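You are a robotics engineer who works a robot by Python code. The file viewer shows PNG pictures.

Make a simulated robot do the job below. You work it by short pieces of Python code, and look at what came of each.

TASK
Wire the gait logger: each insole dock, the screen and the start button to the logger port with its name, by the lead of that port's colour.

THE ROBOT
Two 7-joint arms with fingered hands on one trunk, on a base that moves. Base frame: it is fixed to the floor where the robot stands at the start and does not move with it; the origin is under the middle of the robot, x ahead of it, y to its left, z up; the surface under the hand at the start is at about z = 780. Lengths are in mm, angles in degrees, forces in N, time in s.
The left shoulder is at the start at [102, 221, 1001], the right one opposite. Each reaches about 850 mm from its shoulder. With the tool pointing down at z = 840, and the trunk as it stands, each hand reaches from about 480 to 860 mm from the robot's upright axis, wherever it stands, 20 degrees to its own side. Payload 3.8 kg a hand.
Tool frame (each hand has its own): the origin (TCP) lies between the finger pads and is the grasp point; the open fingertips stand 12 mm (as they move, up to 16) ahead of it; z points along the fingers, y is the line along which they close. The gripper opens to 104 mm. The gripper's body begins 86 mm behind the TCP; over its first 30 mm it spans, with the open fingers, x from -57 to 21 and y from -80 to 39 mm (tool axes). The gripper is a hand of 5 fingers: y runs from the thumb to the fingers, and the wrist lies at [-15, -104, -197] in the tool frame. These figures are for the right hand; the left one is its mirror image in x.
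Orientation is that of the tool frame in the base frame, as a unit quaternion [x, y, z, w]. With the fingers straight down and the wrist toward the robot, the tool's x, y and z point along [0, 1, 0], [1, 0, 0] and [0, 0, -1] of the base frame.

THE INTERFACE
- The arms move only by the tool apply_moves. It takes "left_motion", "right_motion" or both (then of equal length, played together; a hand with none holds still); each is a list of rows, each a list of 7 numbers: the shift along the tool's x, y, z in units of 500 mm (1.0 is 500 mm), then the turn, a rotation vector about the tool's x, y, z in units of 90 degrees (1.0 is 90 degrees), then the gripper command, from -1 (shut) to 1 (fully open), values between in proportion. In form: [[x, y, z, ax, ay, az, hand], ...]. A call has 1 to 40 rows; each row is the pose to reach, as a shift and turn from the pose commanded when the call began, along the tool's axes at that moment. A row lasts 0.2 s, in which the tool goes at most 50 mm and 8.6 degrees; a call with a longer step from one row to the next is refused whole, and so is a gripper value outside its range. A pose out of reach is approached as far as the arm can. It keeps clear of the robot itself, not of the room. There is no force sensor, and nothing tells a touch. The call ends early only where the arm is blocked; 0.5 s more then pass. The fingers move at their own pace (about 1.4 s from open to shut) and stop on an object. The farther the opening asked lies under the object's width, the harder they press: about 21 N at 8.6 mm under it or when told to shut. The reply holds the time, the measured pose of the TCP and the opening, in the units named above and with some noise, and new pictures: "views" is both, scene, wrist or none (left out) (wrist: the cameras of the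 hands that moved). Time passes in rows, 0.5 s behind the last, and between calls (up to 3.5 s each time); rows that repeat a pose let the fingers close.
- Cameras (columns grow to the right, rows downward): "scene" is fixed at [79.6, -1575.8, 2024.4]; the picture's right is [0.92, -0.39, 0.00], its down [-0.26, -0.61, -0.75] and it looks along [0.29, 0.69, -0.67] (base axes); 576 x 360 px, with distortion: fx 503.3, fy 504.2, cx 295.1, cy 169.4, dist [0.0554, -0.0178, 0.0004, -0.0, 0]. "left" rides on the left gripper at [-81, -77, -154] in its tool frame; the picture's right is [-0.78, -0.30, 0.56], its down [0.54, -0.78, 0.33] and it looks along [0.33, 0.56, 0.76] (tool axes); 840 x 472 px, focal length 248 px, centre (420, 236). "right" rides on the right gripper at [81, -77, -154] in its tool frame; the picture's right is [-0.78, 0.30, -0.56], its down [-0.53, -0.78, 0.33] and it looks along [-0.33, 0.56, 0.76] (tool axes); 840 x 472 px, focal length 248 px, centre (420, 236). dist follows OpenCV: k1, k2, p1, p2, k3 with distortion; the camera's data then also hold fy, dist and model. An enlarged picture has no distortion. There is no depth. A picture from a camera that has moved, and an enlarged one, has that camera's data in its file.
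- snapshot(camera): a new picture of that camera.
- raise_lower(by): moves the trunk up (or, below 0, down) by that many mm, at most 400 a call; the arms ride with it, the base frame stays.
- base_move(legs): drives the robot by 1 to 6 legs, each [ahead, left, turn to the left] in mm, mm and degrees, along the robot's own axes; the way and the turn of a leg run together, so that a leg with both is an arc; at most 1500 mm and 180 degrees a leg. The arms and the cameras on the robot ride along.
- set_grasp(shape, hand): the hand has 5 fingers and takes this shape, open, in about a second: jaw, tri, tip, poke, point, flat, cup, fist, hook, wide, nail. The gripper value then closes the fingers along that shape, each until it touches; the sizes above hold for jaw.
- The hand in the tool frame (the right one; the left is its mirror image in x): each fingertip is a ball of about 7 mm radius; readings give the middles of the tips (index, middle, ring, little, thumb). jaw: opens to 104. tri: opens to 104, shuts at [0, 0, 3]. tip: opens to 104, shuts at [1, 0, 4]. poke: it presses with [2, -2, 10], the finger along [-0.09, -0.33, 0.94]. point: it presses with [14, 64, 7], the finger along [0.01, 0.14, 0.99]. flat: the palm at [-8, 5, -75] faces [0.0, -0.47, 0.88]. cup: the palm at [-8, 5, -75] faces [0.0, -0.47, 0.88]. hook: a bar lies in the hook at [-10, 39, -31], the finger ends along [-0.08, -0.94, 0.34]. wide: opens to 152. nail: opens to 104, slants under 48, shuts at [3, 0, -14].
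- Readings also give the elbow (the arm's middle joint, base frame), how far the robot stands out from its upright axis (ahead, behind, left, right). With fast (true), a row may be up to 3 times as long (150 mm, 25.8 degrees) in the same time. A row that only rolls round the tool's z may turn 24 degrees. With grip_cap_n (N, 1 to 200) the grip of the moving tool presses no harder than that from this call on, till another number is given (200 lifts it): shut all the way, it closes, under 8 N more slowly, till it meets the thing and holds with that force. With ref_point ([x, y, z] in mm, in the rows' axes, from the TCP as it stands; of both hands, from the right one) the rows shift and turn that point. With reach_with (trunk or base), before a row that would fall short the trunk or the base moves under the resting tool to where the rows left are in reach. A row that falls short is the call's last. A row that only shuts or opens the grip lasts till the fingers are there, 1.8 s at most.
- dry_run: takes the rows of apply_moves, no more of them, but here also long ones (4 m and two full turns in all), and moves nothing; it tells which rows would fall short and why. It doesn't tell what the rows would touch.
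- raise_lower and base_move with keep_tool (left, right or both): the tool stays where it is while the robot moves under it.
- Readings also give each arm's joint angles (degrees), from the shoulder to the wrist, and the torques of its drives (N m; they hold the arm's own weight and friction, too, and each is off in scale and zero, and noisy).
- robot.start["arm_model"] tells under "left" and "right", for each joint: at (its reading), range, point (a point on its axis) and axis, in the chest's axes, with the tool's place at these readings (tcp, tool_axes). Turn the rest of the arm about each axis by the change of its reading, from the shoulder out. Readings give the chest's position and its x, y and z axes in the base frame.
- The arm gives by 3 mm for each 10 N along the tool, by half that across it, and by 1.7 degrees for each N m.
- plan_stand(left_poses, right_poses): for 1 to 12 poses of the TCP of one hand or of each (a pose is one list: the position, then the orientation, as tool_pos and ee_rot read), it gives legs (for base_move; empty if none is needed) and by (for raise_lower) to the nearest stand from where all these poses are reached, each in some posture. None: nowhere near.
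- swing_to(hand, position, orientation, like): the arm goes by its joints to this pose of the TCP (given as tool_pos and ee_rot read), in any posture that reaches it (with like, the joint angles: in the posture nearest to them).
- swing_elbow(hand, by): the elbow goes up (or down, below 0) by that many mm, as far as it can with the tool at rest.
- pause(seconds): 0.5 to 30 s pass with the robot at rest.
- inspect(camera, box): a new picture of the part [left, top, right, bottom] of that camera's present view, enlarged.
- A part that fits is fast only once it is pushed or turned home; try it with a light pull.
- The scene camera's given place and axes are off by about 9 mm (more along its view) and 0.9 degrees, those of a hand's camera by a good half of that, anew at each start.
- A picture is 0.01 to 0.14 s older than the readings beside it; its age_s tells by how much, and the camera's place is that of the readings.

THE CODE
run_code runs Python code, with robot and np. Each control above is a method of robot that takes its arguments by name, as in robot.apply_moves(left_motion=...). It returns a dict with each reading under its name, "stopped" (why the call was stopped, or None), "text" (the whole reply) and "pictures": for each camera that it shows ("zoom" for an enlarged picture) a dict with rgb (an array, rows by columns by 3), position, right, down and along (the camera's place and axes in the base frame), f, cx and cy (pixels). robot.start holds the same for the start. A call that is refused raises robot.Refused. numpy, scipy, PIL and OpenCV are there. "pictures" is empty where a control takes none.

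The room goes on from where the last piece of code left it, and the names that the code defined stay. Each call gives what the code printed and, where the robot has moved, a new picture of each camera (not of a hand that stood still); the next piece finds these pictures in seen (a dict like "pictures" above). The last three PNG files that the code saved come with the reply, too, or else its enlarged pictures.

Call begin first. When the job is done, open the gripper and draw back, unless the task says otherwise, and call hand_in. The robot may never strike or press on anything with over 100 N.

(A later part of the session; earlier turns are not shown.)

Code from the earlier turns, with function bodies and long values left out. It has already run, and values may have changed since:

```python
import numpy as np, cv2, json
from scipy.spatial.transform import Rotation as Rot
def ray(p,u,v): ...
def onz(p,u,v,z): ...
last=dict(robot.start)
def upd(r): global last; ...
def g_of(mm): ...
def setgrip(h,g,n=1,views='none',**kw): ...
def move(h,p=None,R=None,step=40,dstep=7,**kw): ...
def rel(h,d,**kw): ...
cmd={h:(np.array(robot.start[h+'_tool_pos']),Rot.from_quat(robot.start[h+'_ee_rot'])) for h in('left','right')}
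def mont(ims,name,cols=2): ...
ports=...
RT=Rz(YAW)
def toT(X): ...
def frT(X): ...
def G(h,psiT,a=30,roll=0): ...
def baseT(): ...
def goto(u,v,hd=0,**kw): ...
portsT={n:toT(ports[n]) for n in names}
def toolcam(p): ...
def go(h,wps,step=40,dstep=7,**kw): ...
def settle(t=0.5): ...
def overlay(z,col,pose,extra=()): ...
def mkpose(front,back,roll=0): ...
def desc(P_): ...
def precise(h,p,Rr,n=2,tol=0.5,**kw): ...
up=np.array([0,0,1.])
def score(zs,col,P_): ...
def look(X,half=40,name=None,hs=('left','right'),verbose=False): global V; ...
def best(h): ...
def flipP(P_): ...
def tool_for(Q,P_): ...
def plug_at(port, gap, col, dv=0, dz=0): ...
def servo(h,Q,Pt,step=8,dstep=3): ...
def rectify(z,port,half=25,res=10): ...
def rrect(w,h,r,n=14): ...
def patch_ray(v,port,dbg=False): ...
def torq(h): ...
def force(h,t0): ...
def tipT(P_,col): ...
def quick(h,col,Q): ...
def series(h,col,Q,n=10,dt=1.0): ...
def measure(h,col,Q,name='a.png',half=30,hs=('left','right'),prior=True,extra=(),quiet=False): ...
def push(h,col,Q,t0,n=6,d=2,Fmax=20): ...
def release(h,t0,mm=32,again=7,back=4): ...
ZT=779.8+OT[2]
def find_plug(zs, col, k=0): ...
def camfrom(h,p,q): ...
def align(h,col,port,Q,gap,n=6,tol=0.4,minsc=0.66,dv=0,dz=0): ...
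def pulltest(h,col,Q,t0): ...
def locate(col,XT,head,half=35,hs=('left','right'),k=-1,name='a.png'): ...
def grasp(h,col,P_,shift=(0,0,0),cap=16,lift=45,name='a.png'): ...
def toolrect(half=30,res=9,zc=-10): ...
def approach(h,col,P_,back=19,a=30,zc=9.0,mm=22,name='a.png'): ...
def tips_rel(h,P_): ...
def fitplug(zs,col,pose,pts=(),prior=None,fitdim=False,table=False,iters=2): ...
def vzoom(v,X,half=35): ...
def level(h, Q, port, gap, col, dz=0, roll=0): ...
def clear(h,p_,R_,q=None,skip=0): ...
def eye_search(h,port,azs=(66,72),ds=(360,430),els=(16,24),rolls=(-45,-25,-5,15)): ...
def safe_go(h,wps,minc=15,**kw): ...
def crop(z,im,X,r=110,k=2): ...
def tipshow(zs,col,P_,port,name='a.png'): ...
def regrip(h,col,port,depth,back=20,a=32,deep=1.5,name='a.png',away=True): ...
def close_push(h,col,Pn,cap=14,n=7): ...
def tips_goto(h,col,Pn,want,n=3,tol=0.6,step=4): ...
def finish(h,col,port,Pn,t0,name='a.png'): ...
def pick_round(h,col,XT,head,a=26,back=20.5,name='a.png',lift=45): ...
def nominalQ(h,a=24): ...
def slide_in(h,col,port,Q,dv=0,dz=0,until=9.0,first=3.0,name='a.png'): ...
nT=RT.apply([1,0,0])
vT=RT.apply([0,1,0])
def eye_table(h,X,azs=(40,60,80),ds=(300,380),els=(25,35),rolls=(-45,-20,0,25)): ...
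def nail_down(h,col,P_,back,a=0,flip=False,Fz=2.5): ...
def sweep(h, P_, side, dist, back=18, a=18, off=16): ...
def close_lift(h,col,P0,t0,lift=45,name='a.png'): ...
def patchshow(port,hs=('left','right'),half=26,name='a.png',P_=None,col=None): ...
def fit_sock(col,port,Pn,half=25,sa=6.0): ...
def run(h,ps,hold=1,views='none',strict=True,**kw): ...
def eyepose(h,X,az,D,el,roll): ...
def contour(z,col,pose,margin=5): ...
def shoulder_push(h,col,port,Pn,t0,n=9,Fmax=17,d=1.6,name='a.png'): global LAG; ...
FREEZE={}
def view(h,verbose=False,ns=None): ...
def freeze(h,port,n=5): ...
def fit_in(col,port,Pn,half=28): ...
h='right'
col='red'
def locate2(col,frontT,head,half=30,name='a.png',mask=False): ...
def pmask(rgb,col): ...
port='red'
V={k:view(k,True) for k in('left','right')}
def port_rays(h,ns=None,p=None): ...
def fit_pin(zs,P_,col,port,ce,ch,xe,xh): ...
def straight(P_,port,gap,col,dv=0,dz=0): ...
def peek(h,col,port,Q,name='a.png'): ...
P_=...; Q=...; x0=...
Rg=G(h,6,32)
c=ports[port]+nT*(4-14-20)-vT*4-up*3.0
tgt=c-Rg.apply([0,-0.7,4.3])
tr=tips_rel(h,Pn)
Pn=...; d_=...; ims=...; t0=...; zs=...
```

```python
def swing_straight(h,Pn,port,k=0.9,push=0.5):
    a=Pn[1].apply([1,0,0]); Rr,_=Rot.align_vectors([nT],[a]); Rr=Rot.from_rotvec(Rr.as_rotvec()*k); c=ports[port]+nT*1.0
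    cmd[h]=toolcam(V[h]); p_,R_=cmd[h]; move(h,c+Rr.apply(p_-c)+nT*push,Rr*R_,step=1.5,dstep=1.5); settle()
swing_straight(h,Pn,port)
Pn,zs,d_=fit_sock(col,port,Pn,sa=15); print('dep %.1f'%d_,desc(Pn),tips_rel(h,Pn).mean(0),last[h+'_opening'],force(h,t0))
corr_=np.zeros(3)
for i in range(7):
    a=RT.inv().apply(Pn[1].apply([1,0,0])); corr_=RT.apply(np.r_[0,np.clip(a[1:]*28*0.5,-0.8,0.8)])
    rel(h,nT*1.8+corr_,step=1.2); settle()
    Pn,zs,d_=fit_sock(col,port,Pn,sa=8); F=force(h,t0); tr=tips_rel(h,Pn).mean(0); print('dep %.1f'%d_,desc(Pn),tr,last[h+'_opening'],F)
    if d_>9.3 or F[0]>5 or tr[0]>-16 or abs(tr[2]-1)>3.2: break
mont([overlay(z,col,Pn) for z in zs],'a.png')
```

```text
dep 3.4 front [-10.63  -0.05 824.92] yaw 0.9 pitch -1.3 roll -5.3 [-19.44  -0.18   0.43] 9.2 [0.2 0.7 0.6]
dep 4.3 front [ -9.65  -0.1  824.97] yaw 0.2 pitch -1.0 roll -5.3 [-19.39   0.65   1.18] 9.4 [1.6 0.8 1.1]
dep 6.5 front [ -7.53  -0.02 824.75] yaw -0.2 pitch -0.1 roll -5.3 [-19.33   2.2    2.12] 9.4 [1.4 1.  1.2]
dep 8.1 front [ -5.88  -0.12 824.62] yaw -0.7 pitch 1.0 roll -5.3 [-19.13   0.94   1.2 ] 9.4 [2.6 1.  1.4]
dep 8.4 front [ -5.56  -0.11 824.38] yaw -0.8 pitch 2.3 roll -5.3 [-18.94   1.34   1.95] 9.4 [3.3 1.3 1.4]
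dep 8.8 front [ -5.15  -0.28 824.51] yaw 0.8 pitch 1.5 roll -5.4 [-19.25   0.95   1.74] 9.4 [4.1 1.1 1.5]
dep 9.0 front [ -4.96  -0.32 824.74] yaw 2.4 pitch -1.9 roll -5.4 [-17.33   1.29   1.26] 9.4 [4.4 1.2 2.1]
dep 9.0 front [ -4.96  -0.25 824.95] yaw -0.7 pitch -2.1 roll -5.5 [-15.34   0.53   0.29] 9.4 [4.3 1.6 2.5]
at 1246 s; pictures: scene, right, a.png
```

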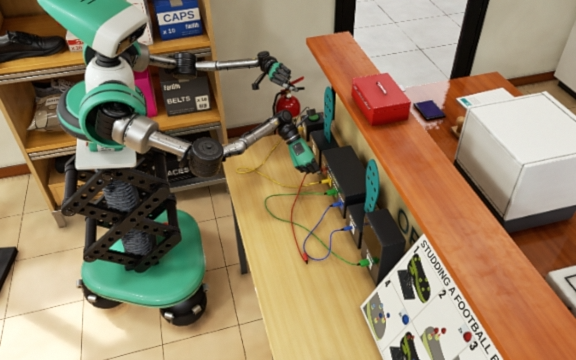

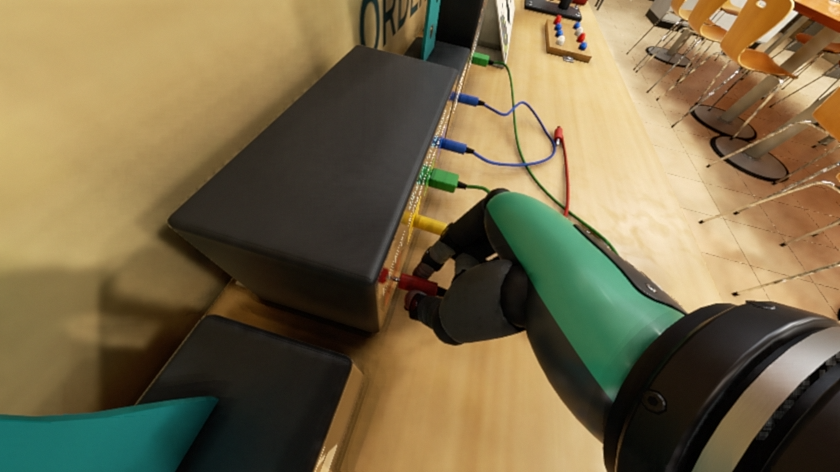

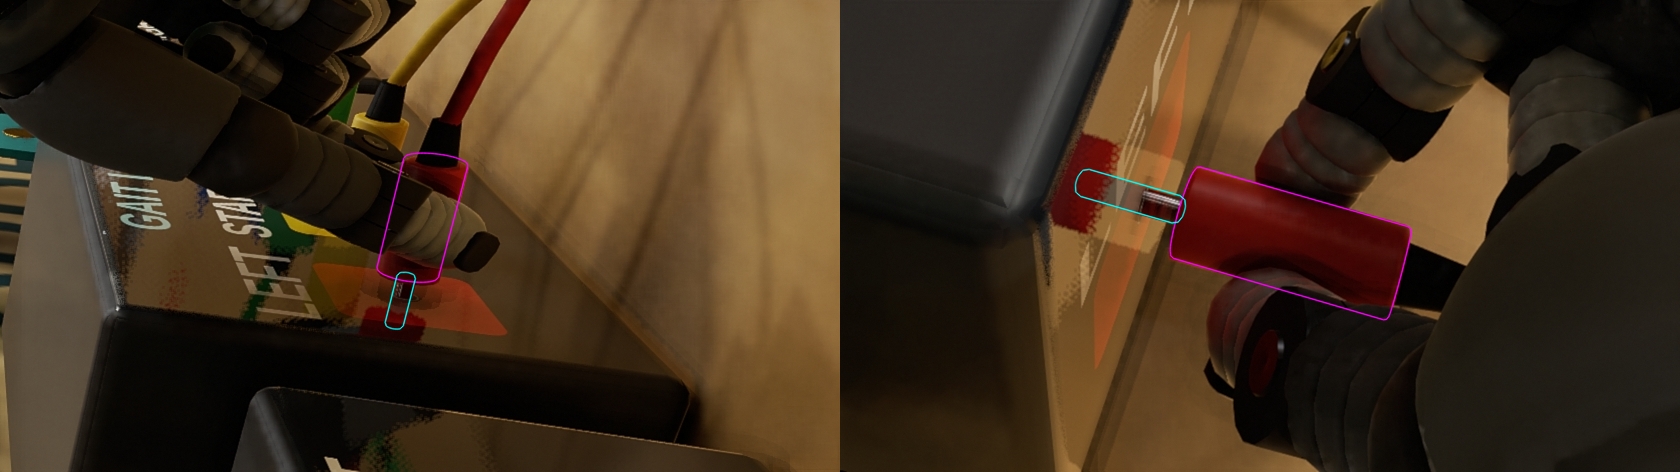

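```python
rel(h,-nT*2.5-up*0.8,step=1.5); setgrip(h,g_of(19),n=3); settle()
Pn,zs,d_=fit_sock(col,port,Pn,sa=8); print('dep %.1f'%d_,desc(Pn),tips_rel(h,Pn).ravel())
tips_goto(h,col,Pn,[-35,0.3,0.5],tol=0.6,n=3,step=4)
setgrip(h,g_of(13),n=2); settle()
for i in range(2):
    Pn,zs,d_=fit_sock(col,port,Pn,sa=8); print('dep %.1f'%d_,desc(Pn),tips_rel(h,Pn).ravel(),round(score(zs,col,Pn),2))
tips_goto(h,col,Pn,[-34.7,0.3,0.5],tol=0.45,n=3)
t0=torq(h); setgrip(h,g_of(7),n=2,grip_cap_n=8); setgrip(h,-1,n=3); settle()
for i in range(2):
    Pn,zs,d_=fit_sock(col,port,Pn,sa=8); print('dep %.1f'%d_,desc(Pn),tips_rel(h,Pn).ravel(),last[h+'_opening'],force(h,t0))
zs=look(Pn[0]-nT*22,26)
mont([overlay(z,col,Pn) for z in zs],'b.png')
```

```text
dep 9.0 front [ -5.    -0.23 824.78] yaw 1.4 pitch -0.9 roll -5.4 [-16.29 -14.48   0.2  -14.88  19.29   1.74]
tips [-35.28 -17.03  -0.23 -33.78  16.73   1.25]
dep 8.9 front [ -5.1   -0.32 824.61] yaw 1.1 pitch 0.4 roll -5.4 [-33.72 -11.14   2.5  -33.99  10.11   2.39] 0.76
dep 8.9 front [ -5.11  -0.26 824.62] yaw 1.1 pitch 0.3 roll -5.4 [-33.73 -11.17   2.42 -34.    10.08   2.31] 0.82
tips [-34.99 -14.29   0.05 -33.82  13.99   0.19]
dep 8.9 front [ -5.1   -0.39 824.78] yaw 1.7 pitch -0.5 roll -5.4 [-32.88  -8.74   0.95 -35.25   9.27  -0.11] 8.4 [ 0.2 -0.1  0.3]
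dep 8.9 front [ -5.08  -0.39 824.78] yaw 1.8 pitch -0.4 roll -5.4 [-32.91  -8.7    0.98 -35.26   9.31  -0.08] 8.4 [ 0.2 -0.1  0.3]
at 1258 s; pictures: scene, right, b.png
```

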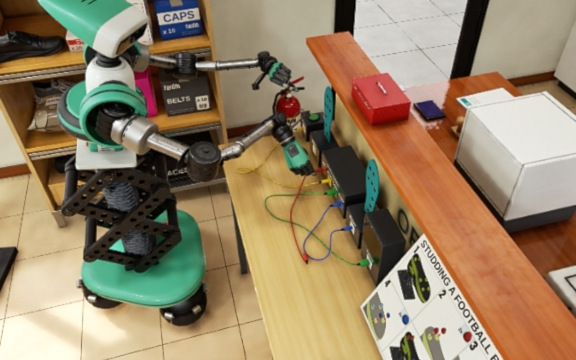

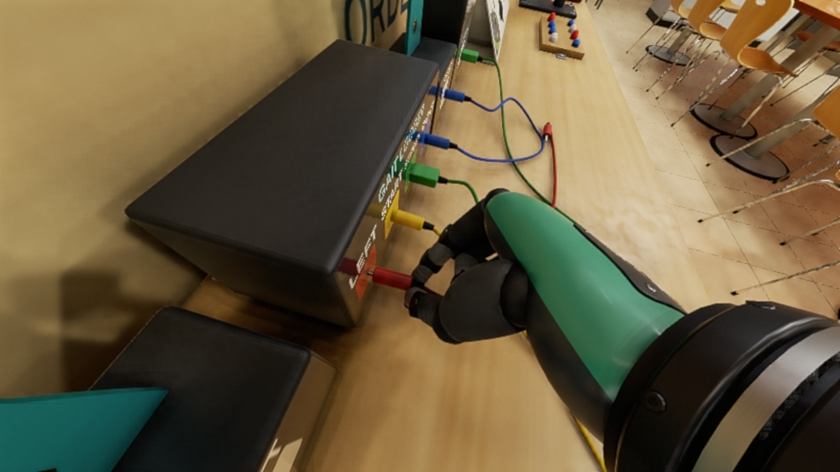

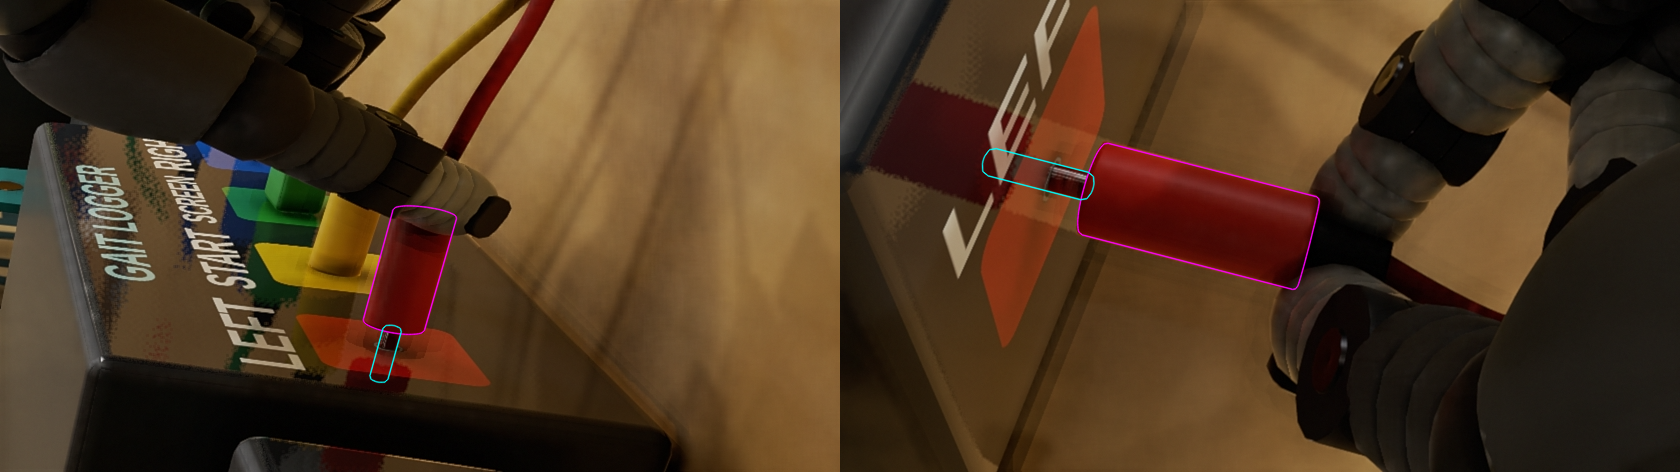

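```python
rel(h,up*0.4,step=1); setgrip(h,-1,n=2,grip_cap_n=15)
Pn=shoulder_push(h,col,port,Pn,t0,n=10,d=1.8)
```

```text
depth 9.0 ang [ 2.9 -1. ] tips [-33.29   0.45  -1.03] F [3.5 0.4 0.9] 6.1 0.78
depth 9.1 ang [ 2.4 -1.5] tips [-33.09   1.05  -0.87] F [4.6 1.1 1.7] 6.0 0.76
depth 9.2 ang [ 2.4 -0.8] tips [-32.99   0.6   -1.08] F [6.1 1.5 1.6] 5.7 0.76
depth 9.8 ang [3.6 0.6] tips [-33.06   0.85  -0.79] F [8.5 1.7 2.1] 5.7 0.74
depth 10.5 ang [3.4 0.7] tips [-32.96   0.95  -0.72] F [9.8 2.  2.5] 5.7 0.72
depth 14.2 ang [ 1.8 -0.8] tips [-32.95   1.33  -0.98] F [7.  1.9 2.9] 5.7 0.55
depth 14.2 ang [2.5 1.6] tips [-32.93   1.71  -0.29] F [9.3 2.2 2.4] 5.7 0.5
depth 14.4 ang [2.4 1.2] tips [-33.33   1.37  -0.28] F [10.8  2.4  4. ] 5.7 0.51
at 1270 s; pictures: scene, right, a.png
```

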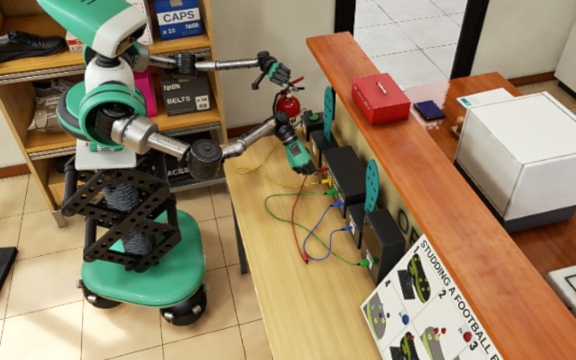

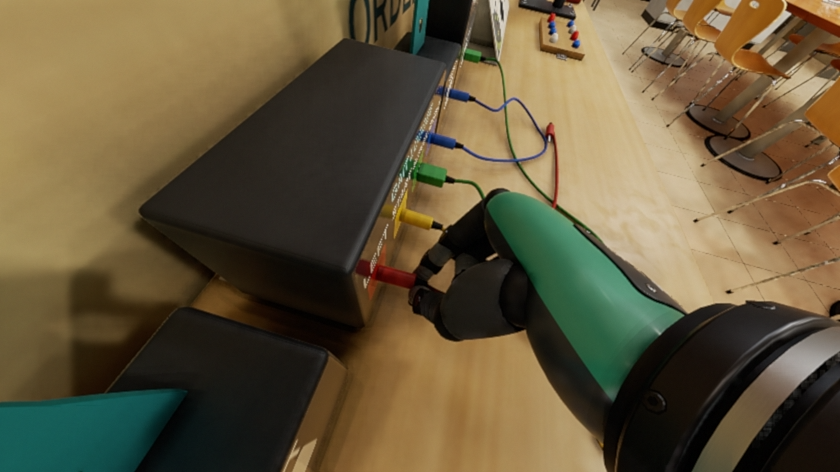

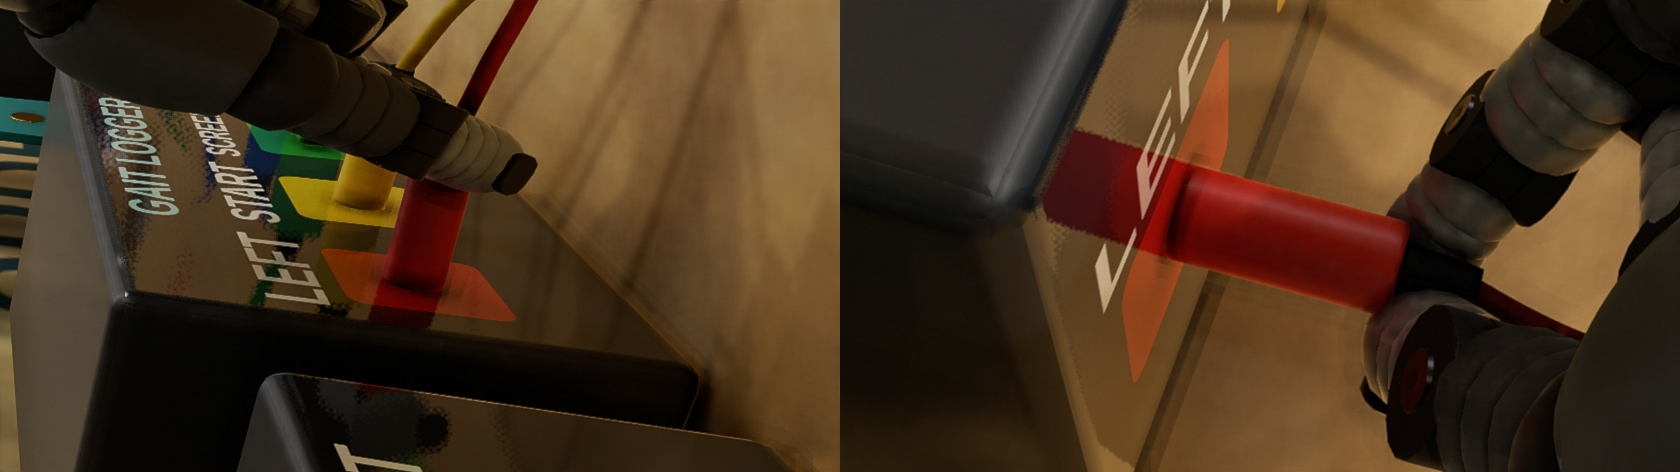

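```python
LAG=14
rel(h,-up*1.0-vT*1.0,step=1)
finish(h,col,port,plug_at(port,-14.1,col),t0)
LAG=8
```

```text
tips [-19.58 -17.66   0.55 -18.44  19.12   1.04]
pull [-1.  -1.1 -0.4]
pull [-2.4 -0.3 -0.8]
depth under pull 14.0
depth at rest 14.8
at 1285 s; pictures: scene, right, a.png
```

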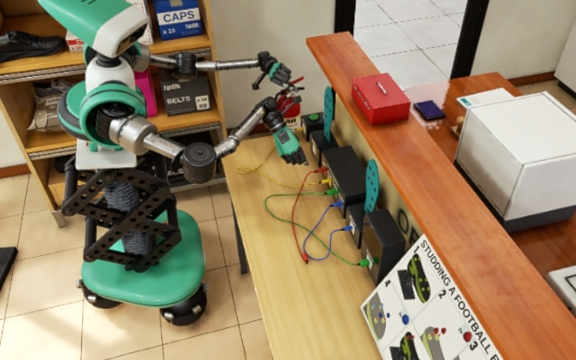

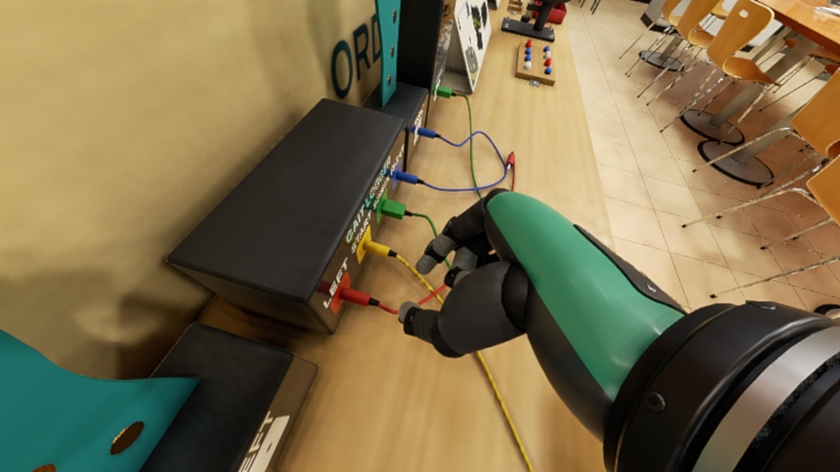

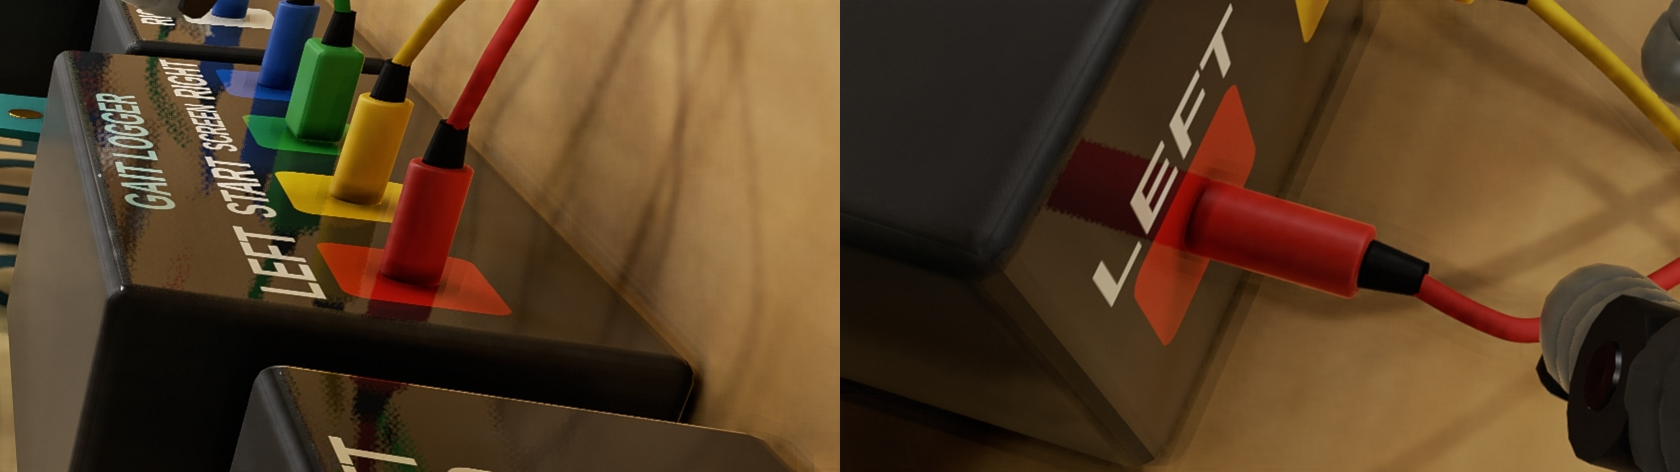

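```python
FREEZE.clear(); FOCUS=[]; FREE=['ldock']
safe_go('right',[(frT([-170,-10,970]),G('right',15,26))],step=25)
safe_go('left',[(frT([-160,300,1013]),None)],step=25)
goto(-700,-340)
for k in('left','right'): print(k,toT(cmd[k][0]),last[k+'_joint angles'])
wps=[(frT([-200,-520,980]),G(h,45,26)),(frT([-205,-385,905]),G(h,80,26))]
EL=eyepose('left',[-185,-325,790],66,380,35,25)
safe_go('left',[(frT([-170,-200,980]),Rot.concatenate([cmd['left'][1],EL[1]]).mean()),EL],step=30,dstep=6)
safe_go(h,wps,step=30,dstep=6); settle()
zs=look(frT([-180,-325,790]),42,'a.png')
```

```text
path clearance 77
path clearance 104
base None (array([-704.68, -357.93]), np.float64(-0.9039277606726133))
left [-163.89 -362.55 1015.28] [46.4, 41.2, -38.3, 102.0, -40.9, 41.9, 53.7]
right [-175.15 -671.97  970.58] [82.1, 66.6, -67.3, 123.1, 42.8, -102.7, 129.7]
path clearance 90
path clearance 94
at 1300 s; pictures: scene, right, left, a.png
```

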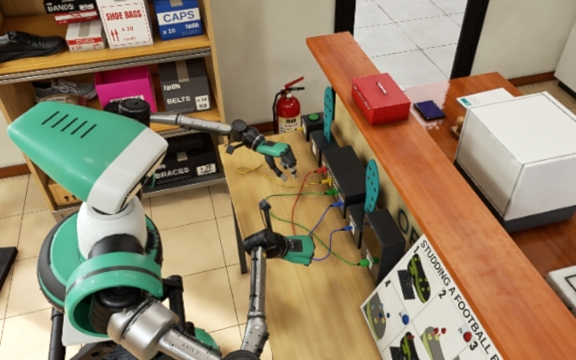

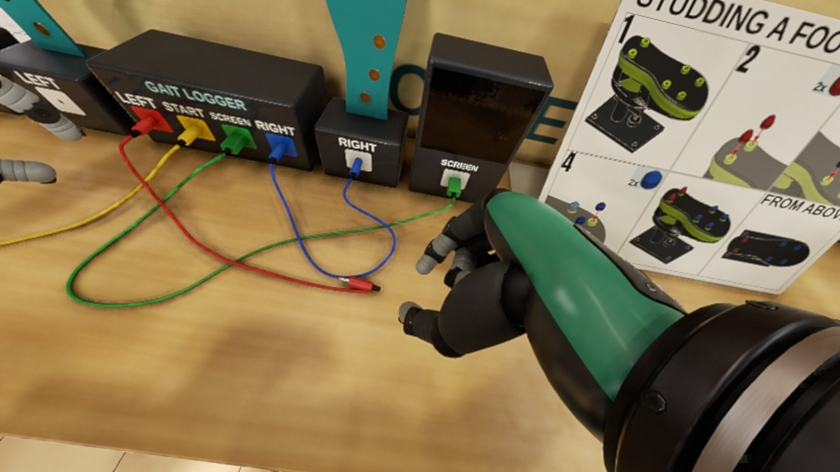

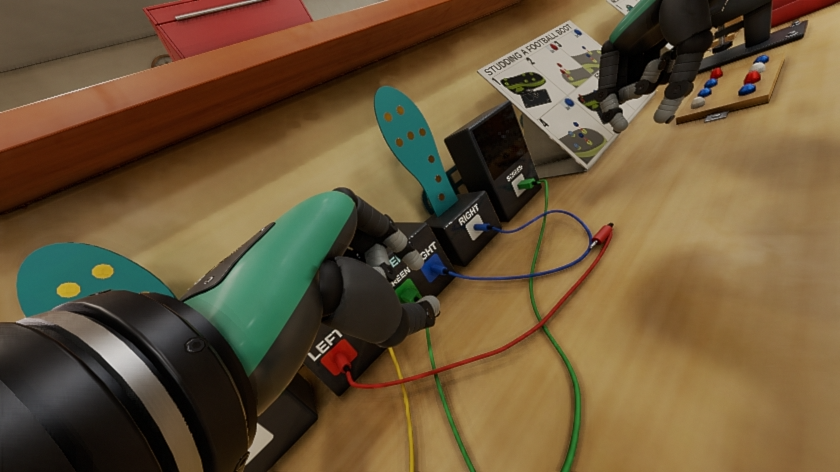

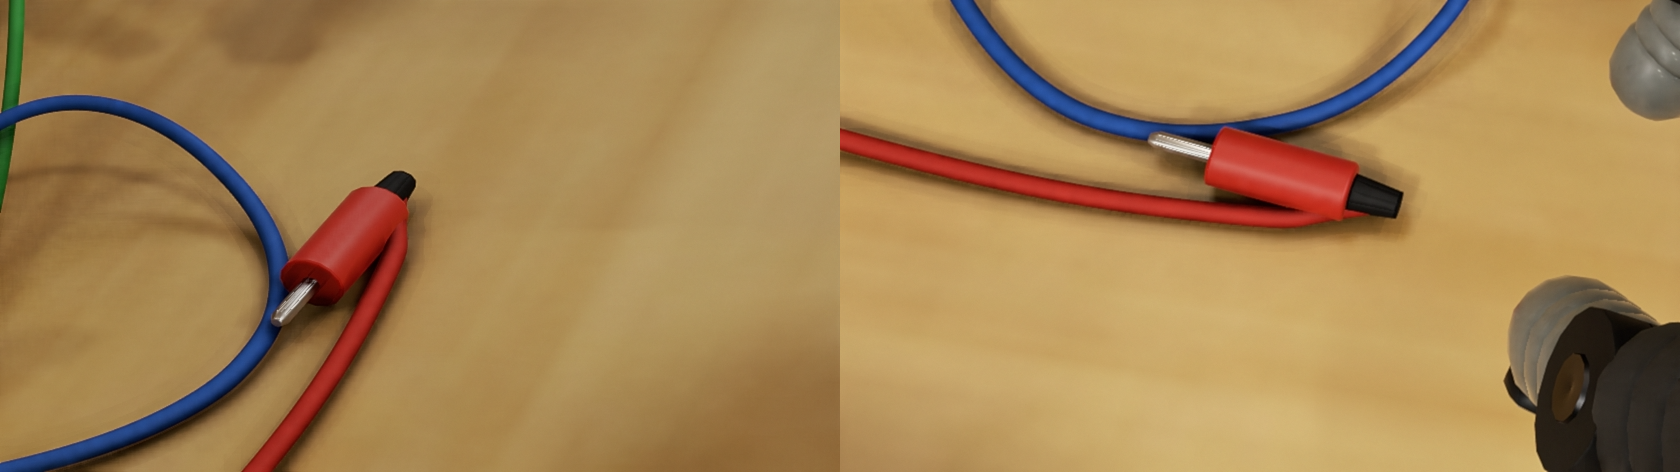

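```python
d=RT.apply([np.cos(np.radians(83)),np.sin(np.radians(83)),0]); f=frT([-171,-311,787])
zs=look(f-d*18,32); PR=mkpose(f,f-d*28+up*3)
for i in range(3): PR=fitplug(zs,col,PR,iters=3)
print(desc(PR),score(zs,col,PR),[V[k]['nports'] for k in V],[V[k]['c'] for k in V])
ims=[overlay(z,col,PR) for z in zs]; mont(ims,'a.png')
z=zs[1]; m=pmask(z['rgb'],'blue'); ys,xs=np.where(m)
B=toT(np.array([onz(z,x,y,ZT+2) for x,y in zip(xs[::40],ys[::40])]))
for v_ in (-300,-315,-330,-345,-360): 
    s=B[np.abs(B[:,1]-v_)<3]; print(v_, s[:,0].mean().round(1) if len(s) else None)
```

```text
front [-173.15 -312.77  781.8 ] yaw 102.8 pitch -14.3 roll 3.7 0.3078828541744531 [0, 1] [array([0., 0., 0., 0., 0., 0.]), array([-0.22,  0.14, -0.05,  0.01,  0.04,  0.08])]
-300 -158.9
-315 -154.8
-330 -148.1
-345 -130.5
-360 None
at 1300 s; pictures: a.png
```

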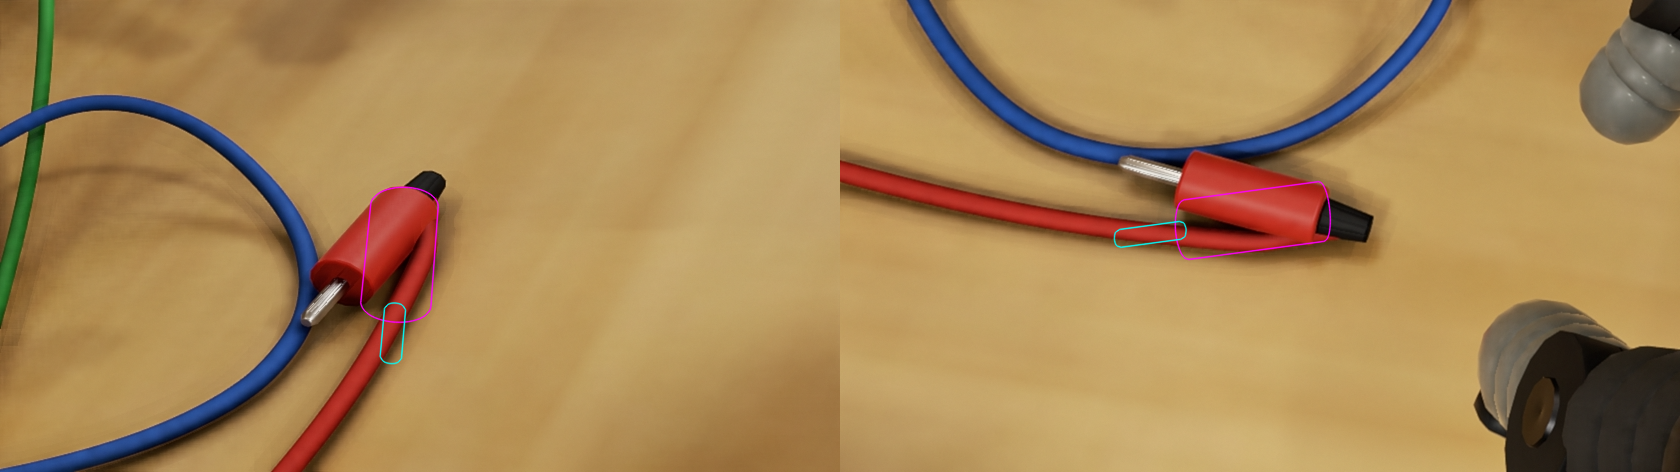

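```python
def tri2(zs,uvs):
    A=np.zeros((3,3));b=np.zeros(3); rs=[]
    for z,uv in zip(zs,uvs):
        z=dict(z,position=z.get('pos0',z['position'])); o,d=ray(z,*uv); M=np.eye(3)-np.outer(d,d); A+=M; b+=M@o; rs.append((o,M))
    X=np.linalg.solve(A,b); return X,[np.linalg.norm(M@(X-o)) for o,M in rs]
Xt,e1=tri2(zs,[(307,322),(281,162)]); Xs,e2=tri2(zs,[(434,180),(530,225)])
print(toT(Xt),e1,toT(Xs),e2,np.linalg.norm(Xt-Xs))
a=(Xt-Xs)/np.linalg.norm(Xt-Xs); PR=mkpose(Xt-a*14,Xt-a*42); print(desc(PR))
mont([overlay(z,col,PR) for z in zs],'a.png')
```

```text
[-163.1  -298.34  786.65] [np.float64(0.21474055329457617), np.float64(0.21474055329442615)] [-168.13 -349.54  786.85] [np.float64(0.4753557974428294), np.float64(0.4753557974425839)] 51.44452930893453
front [-164.46 -312.27  786.71] yaw 84.4 pitch -0.2 roll -0.0
at 1300 s; pictures: a.png
```

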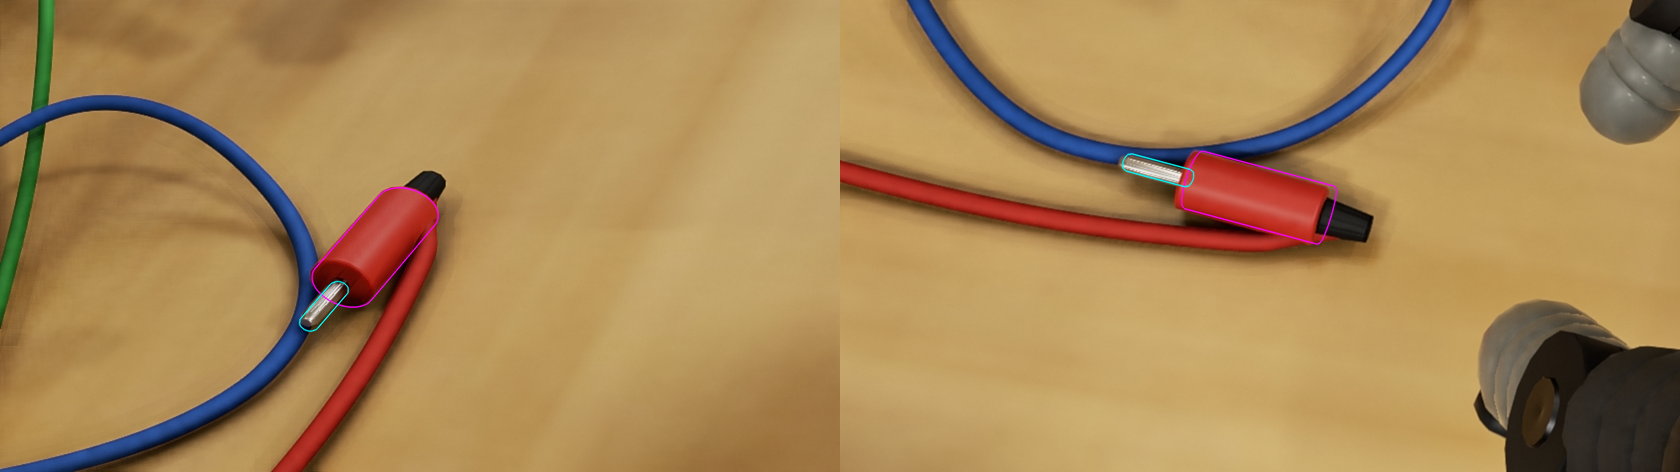

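```python
upd(robot.set_grasp(shape='poke',hand=h))
Rg=G(h,70,18); tipv=Rg.apply(last[h+'_fingertips'][0])
def fp(F,psi,b,off,z=8.8):
    p=np.radians(psi); d=np.array([np.cos(p),np.sin(p)]); r=np.array([np.sin(p),-np.cos(p)])
    return frT(np.r_[np.array(F)-b*d+off*r,ZT+z])-tipv
F0=np.array([-164.5,-312.0])
tgt=fp(F0,84.4,30.5,14.5)
precise(h,tgt+up*25,Rg,n=1,step=20); cmd[h]=best(h); move(h,tgt+up*16,Rg,step=3); settle(); t0=torq(h)
dzz=0
for dz in (8,3,0):
    move(h,tgt+up*dz,Rg,step=3); settle(); F=force(h,t0); print(dz,F)
    if F[2]<-2.0: dzz=dz+1; break
ims=[z['rgb'] for z in look(frT([-175,-325,790]),45)]
wps=[(fp(F0+np.array([-14,2])*t,84.4-45*t,29,10.5)+up*dzz,None) for t in np.linspace(0,1,6)]
go(h,wps,step=4); settle(); print(force(h,t0))
ims+=[z['rgb'] for z in look(frT([-185,-320,790]),45)]
mont(ims,'a.png')
```

```text
precise right 1 [ 0.23 -0.22  1.43] [0.03 0.02 0.25]
8 [ 0.4  0.2 -0.4]
3 [ 0.3  0.2 -0.4]
0 [ 0.4  0.5 -1.6]
[ 0.5  0.5 -2.5]
at 1314 s; pictures: scene, right, a.png
```

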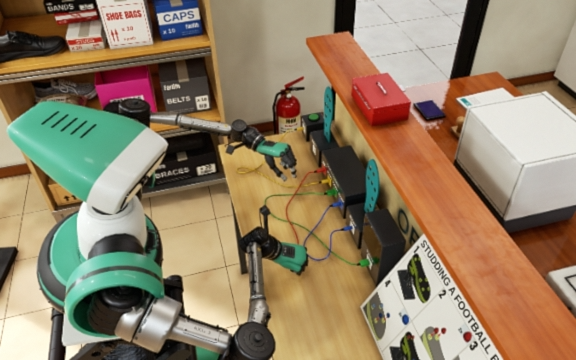

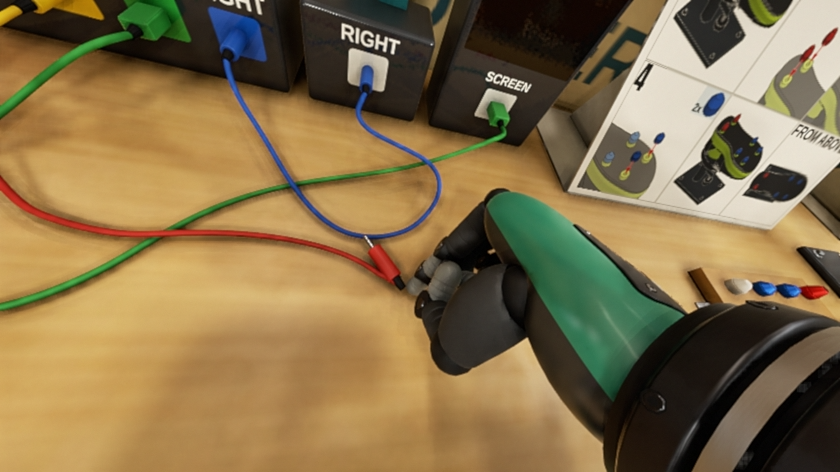

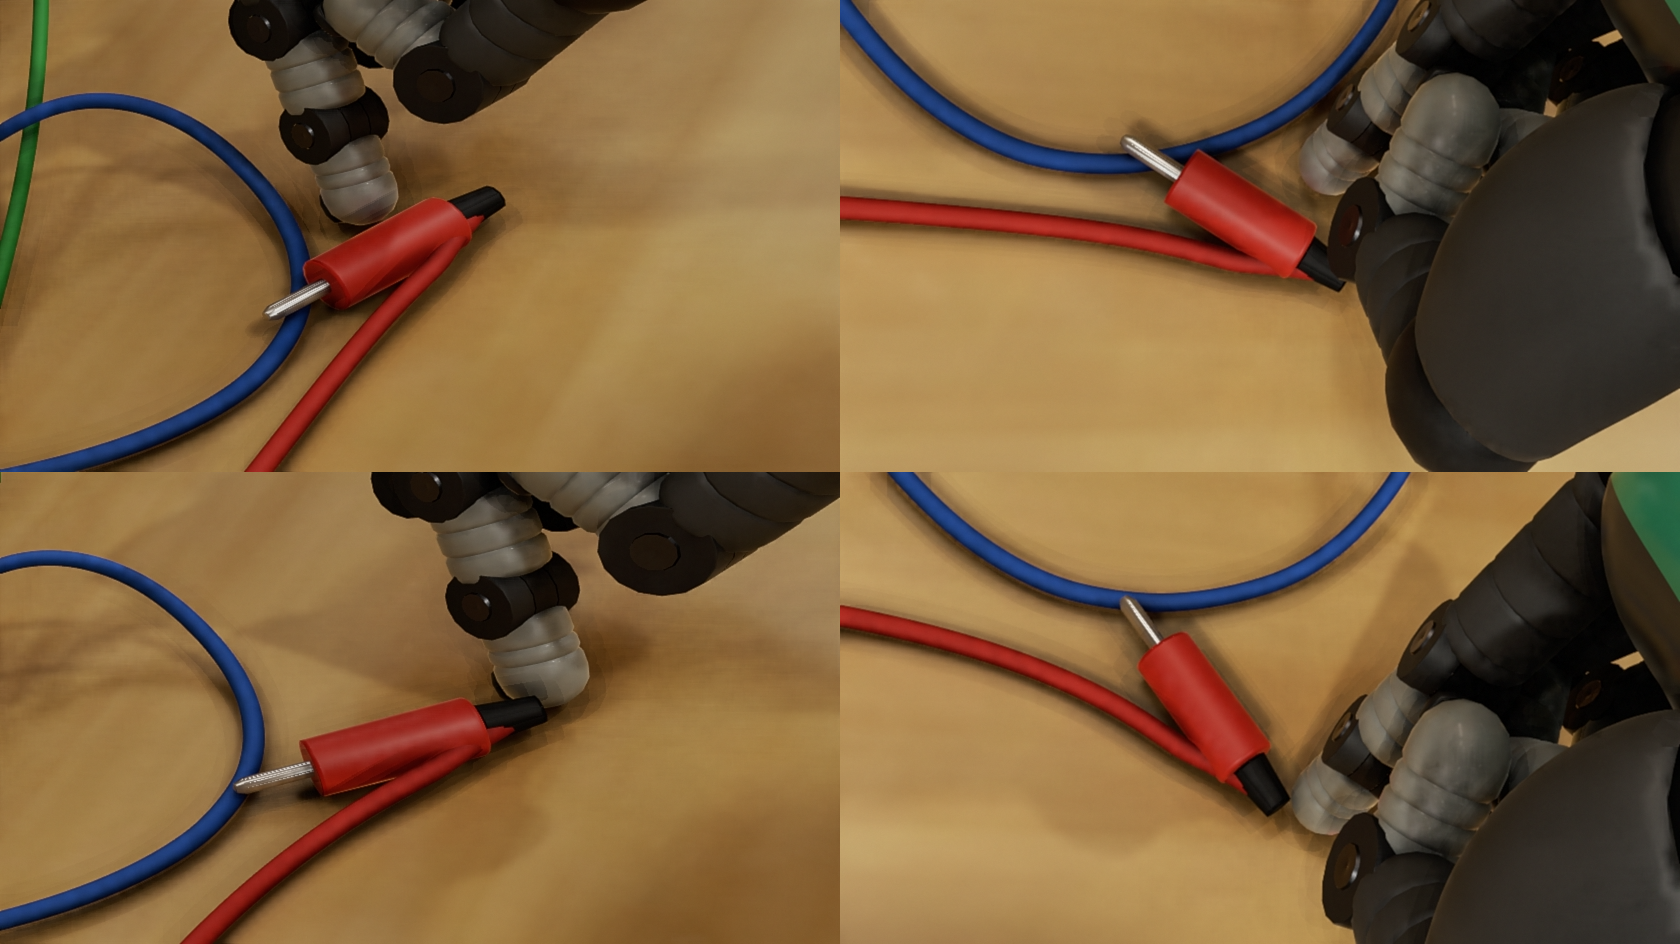

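```python
rel(h,-vT*4,step=4); rel(h,up*90,step=15)
upd(robot.set_grasp(shape='nail',hand=h)); setgrip(h,g_of(20),n=2)
go(h,[(frT([-215,-355,900]),G(h,45,26))],step=25)
EL=eyepose('left',portsT['ldock']+[-10,0,0],72,440,16,-45); print(toT(EL[0]))
safe_go('left',[(cmd['left'][0]+up*70-nT*20,None)],step=25)
goto(-700,-25,keep_tool='right')
print(baseT(),last[h+'_joint angles'],toT(last['right_elbow']))
bv=baseT()[0][1]
safe_go('left',[(frT([-150,bv-27,1013]),EL[1])],step=30,dstep=6)
print(toT(last['left_elbow']))
zs=look(frT([-180,-325,790]),36,'a.png')
```

```text
[ -37.94  372.77 1013.01]
path clearance 108
base None (array([-695.73,  -18.25]), np.float64(-0.9039277606726133))
(array([-695.73,  -18.25]), np.float64(-0.9039277606726133)) [66.6, 91.2, -67.4, 132.6, 41.6, -60.9, 109.3] [-623.14 -536.31 1121.88]
path clearance 122
[-458.81  363.53  953.98]
at 1333 s; pictures: scene, right, left, a.png
```

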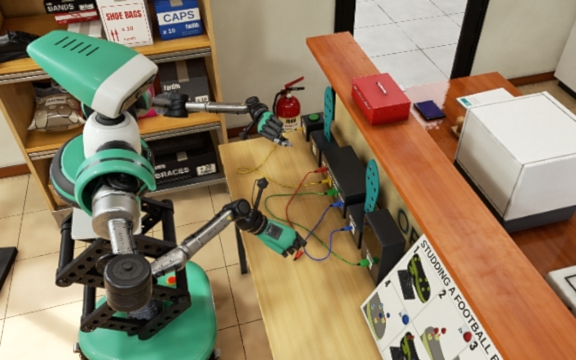

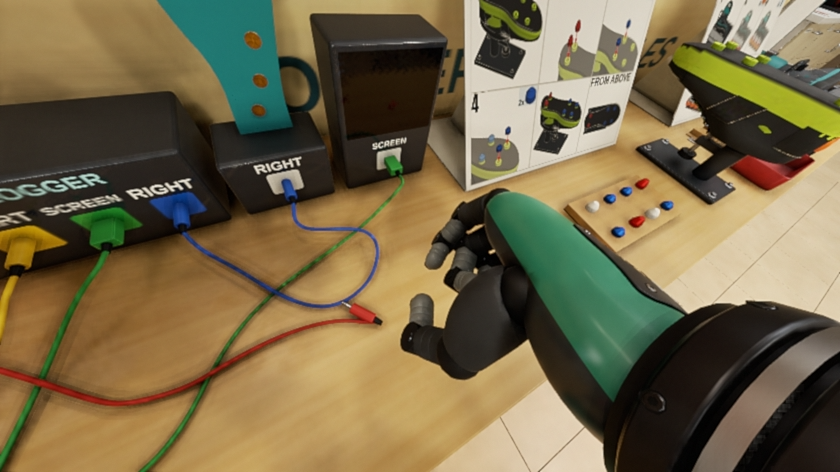

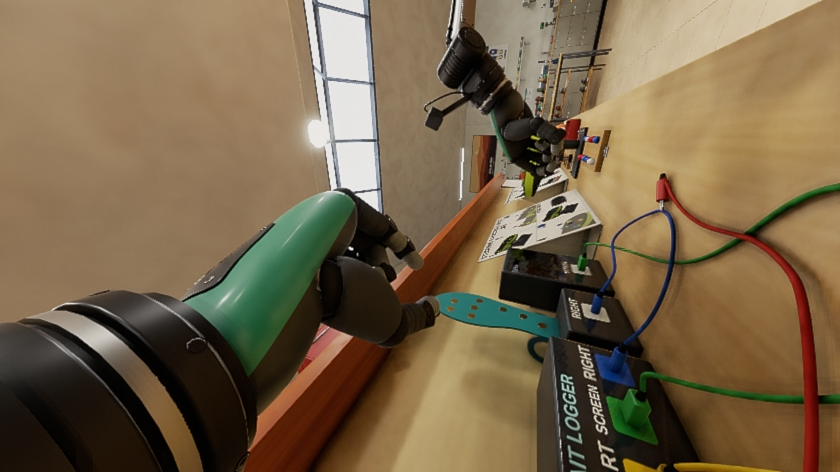

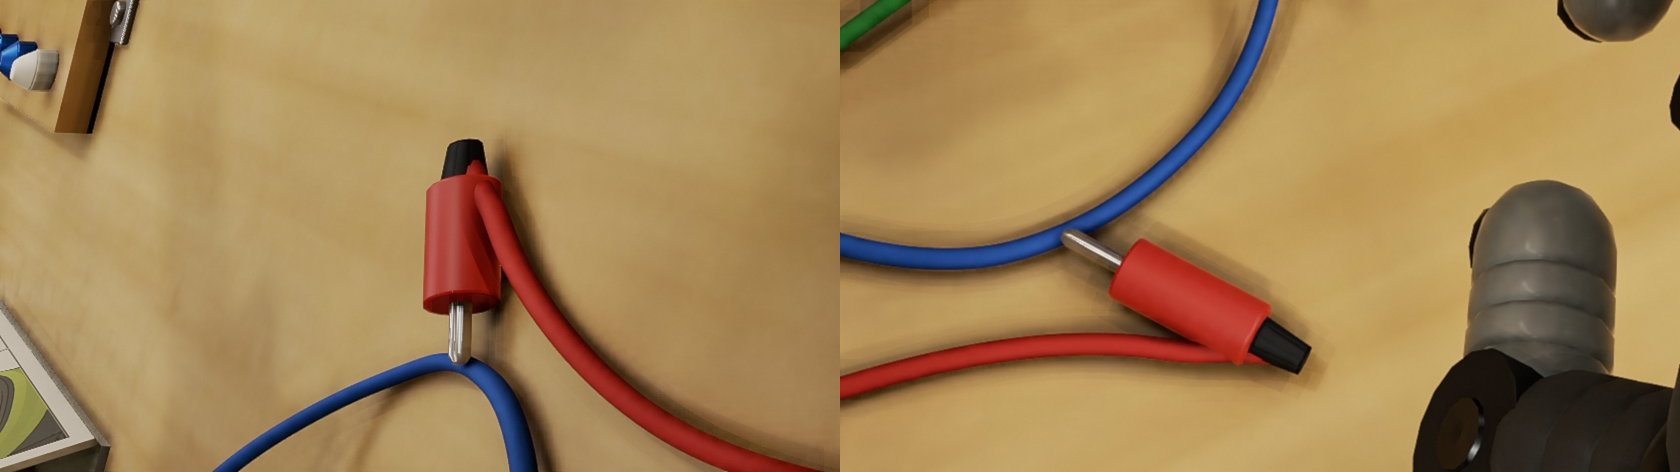

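```python
Xt,e1=tri2(zs,[(459,362),(223,234)]); Xs,e2=tri2(zs,[(465,143),(466,361)])
print(toT(Xt),e1,toT(Xs),e2,np.linalg.norm(Xt-Xs))
a=(Xt-Xs); a[2]=0; a/=np.linalg.norm(a); c=(Xt+Xs)/2; 
# put it on the table along the right camera's ray
o=zs[1].get('pos0',zs[1]['position']); c=o+(c-o)*(ZT+5.9-o[2])/(c[2]-o[2])
P0=mkpose(c+a*12.5,c-a*15.5); print(desc(P0))
mont([overlay(z,col,P0) for z in zs],'b.png')
t0=nail_down(h,col,P0,23.0,a=26)
zs=look(P0[0]+P0[1].apply([-16,0,0]),30); print(tips_rel(h,P0).ravel())
mont([overlay(z,col,P0) for z in zs],'a.png')
```

```text
[-161.3  -292.9   787.89] [np.float64(1.6948562705691614), np.float64(1.6948562705693155)] [-202.34 -324.08  788.02] [np.float64(1.608921068122442), np.float64(1.608921068122639)] 51.55105613218553
front [-171.21 -301.08  785.7 ] yaw 37.2 pitch 0.0 roll 0.0
precise right 1 [ 1.14 -0.32 -0.03] [0.13 0.05 0.17]
precise right 2 [-0.48  0.95 -0.1 ] [-0.32  0.32  0.16]
9 F [-0.2 -0.3  0.2]
5 F [-0.2 -0.1  0.2]
3 F [-0.4 -0.2  0.3]
1.5 F [-0.1 -0.2  0.1]
0.3 F [-0.2 -0.3 -1.3]
-0.9 F [ 0.9 -0.5 -3.9]
[-23.22 -16.84   2.76 -22.5   17.76   4.24]
at 1349 s; pictures: scene, right, b.png, a.png
```

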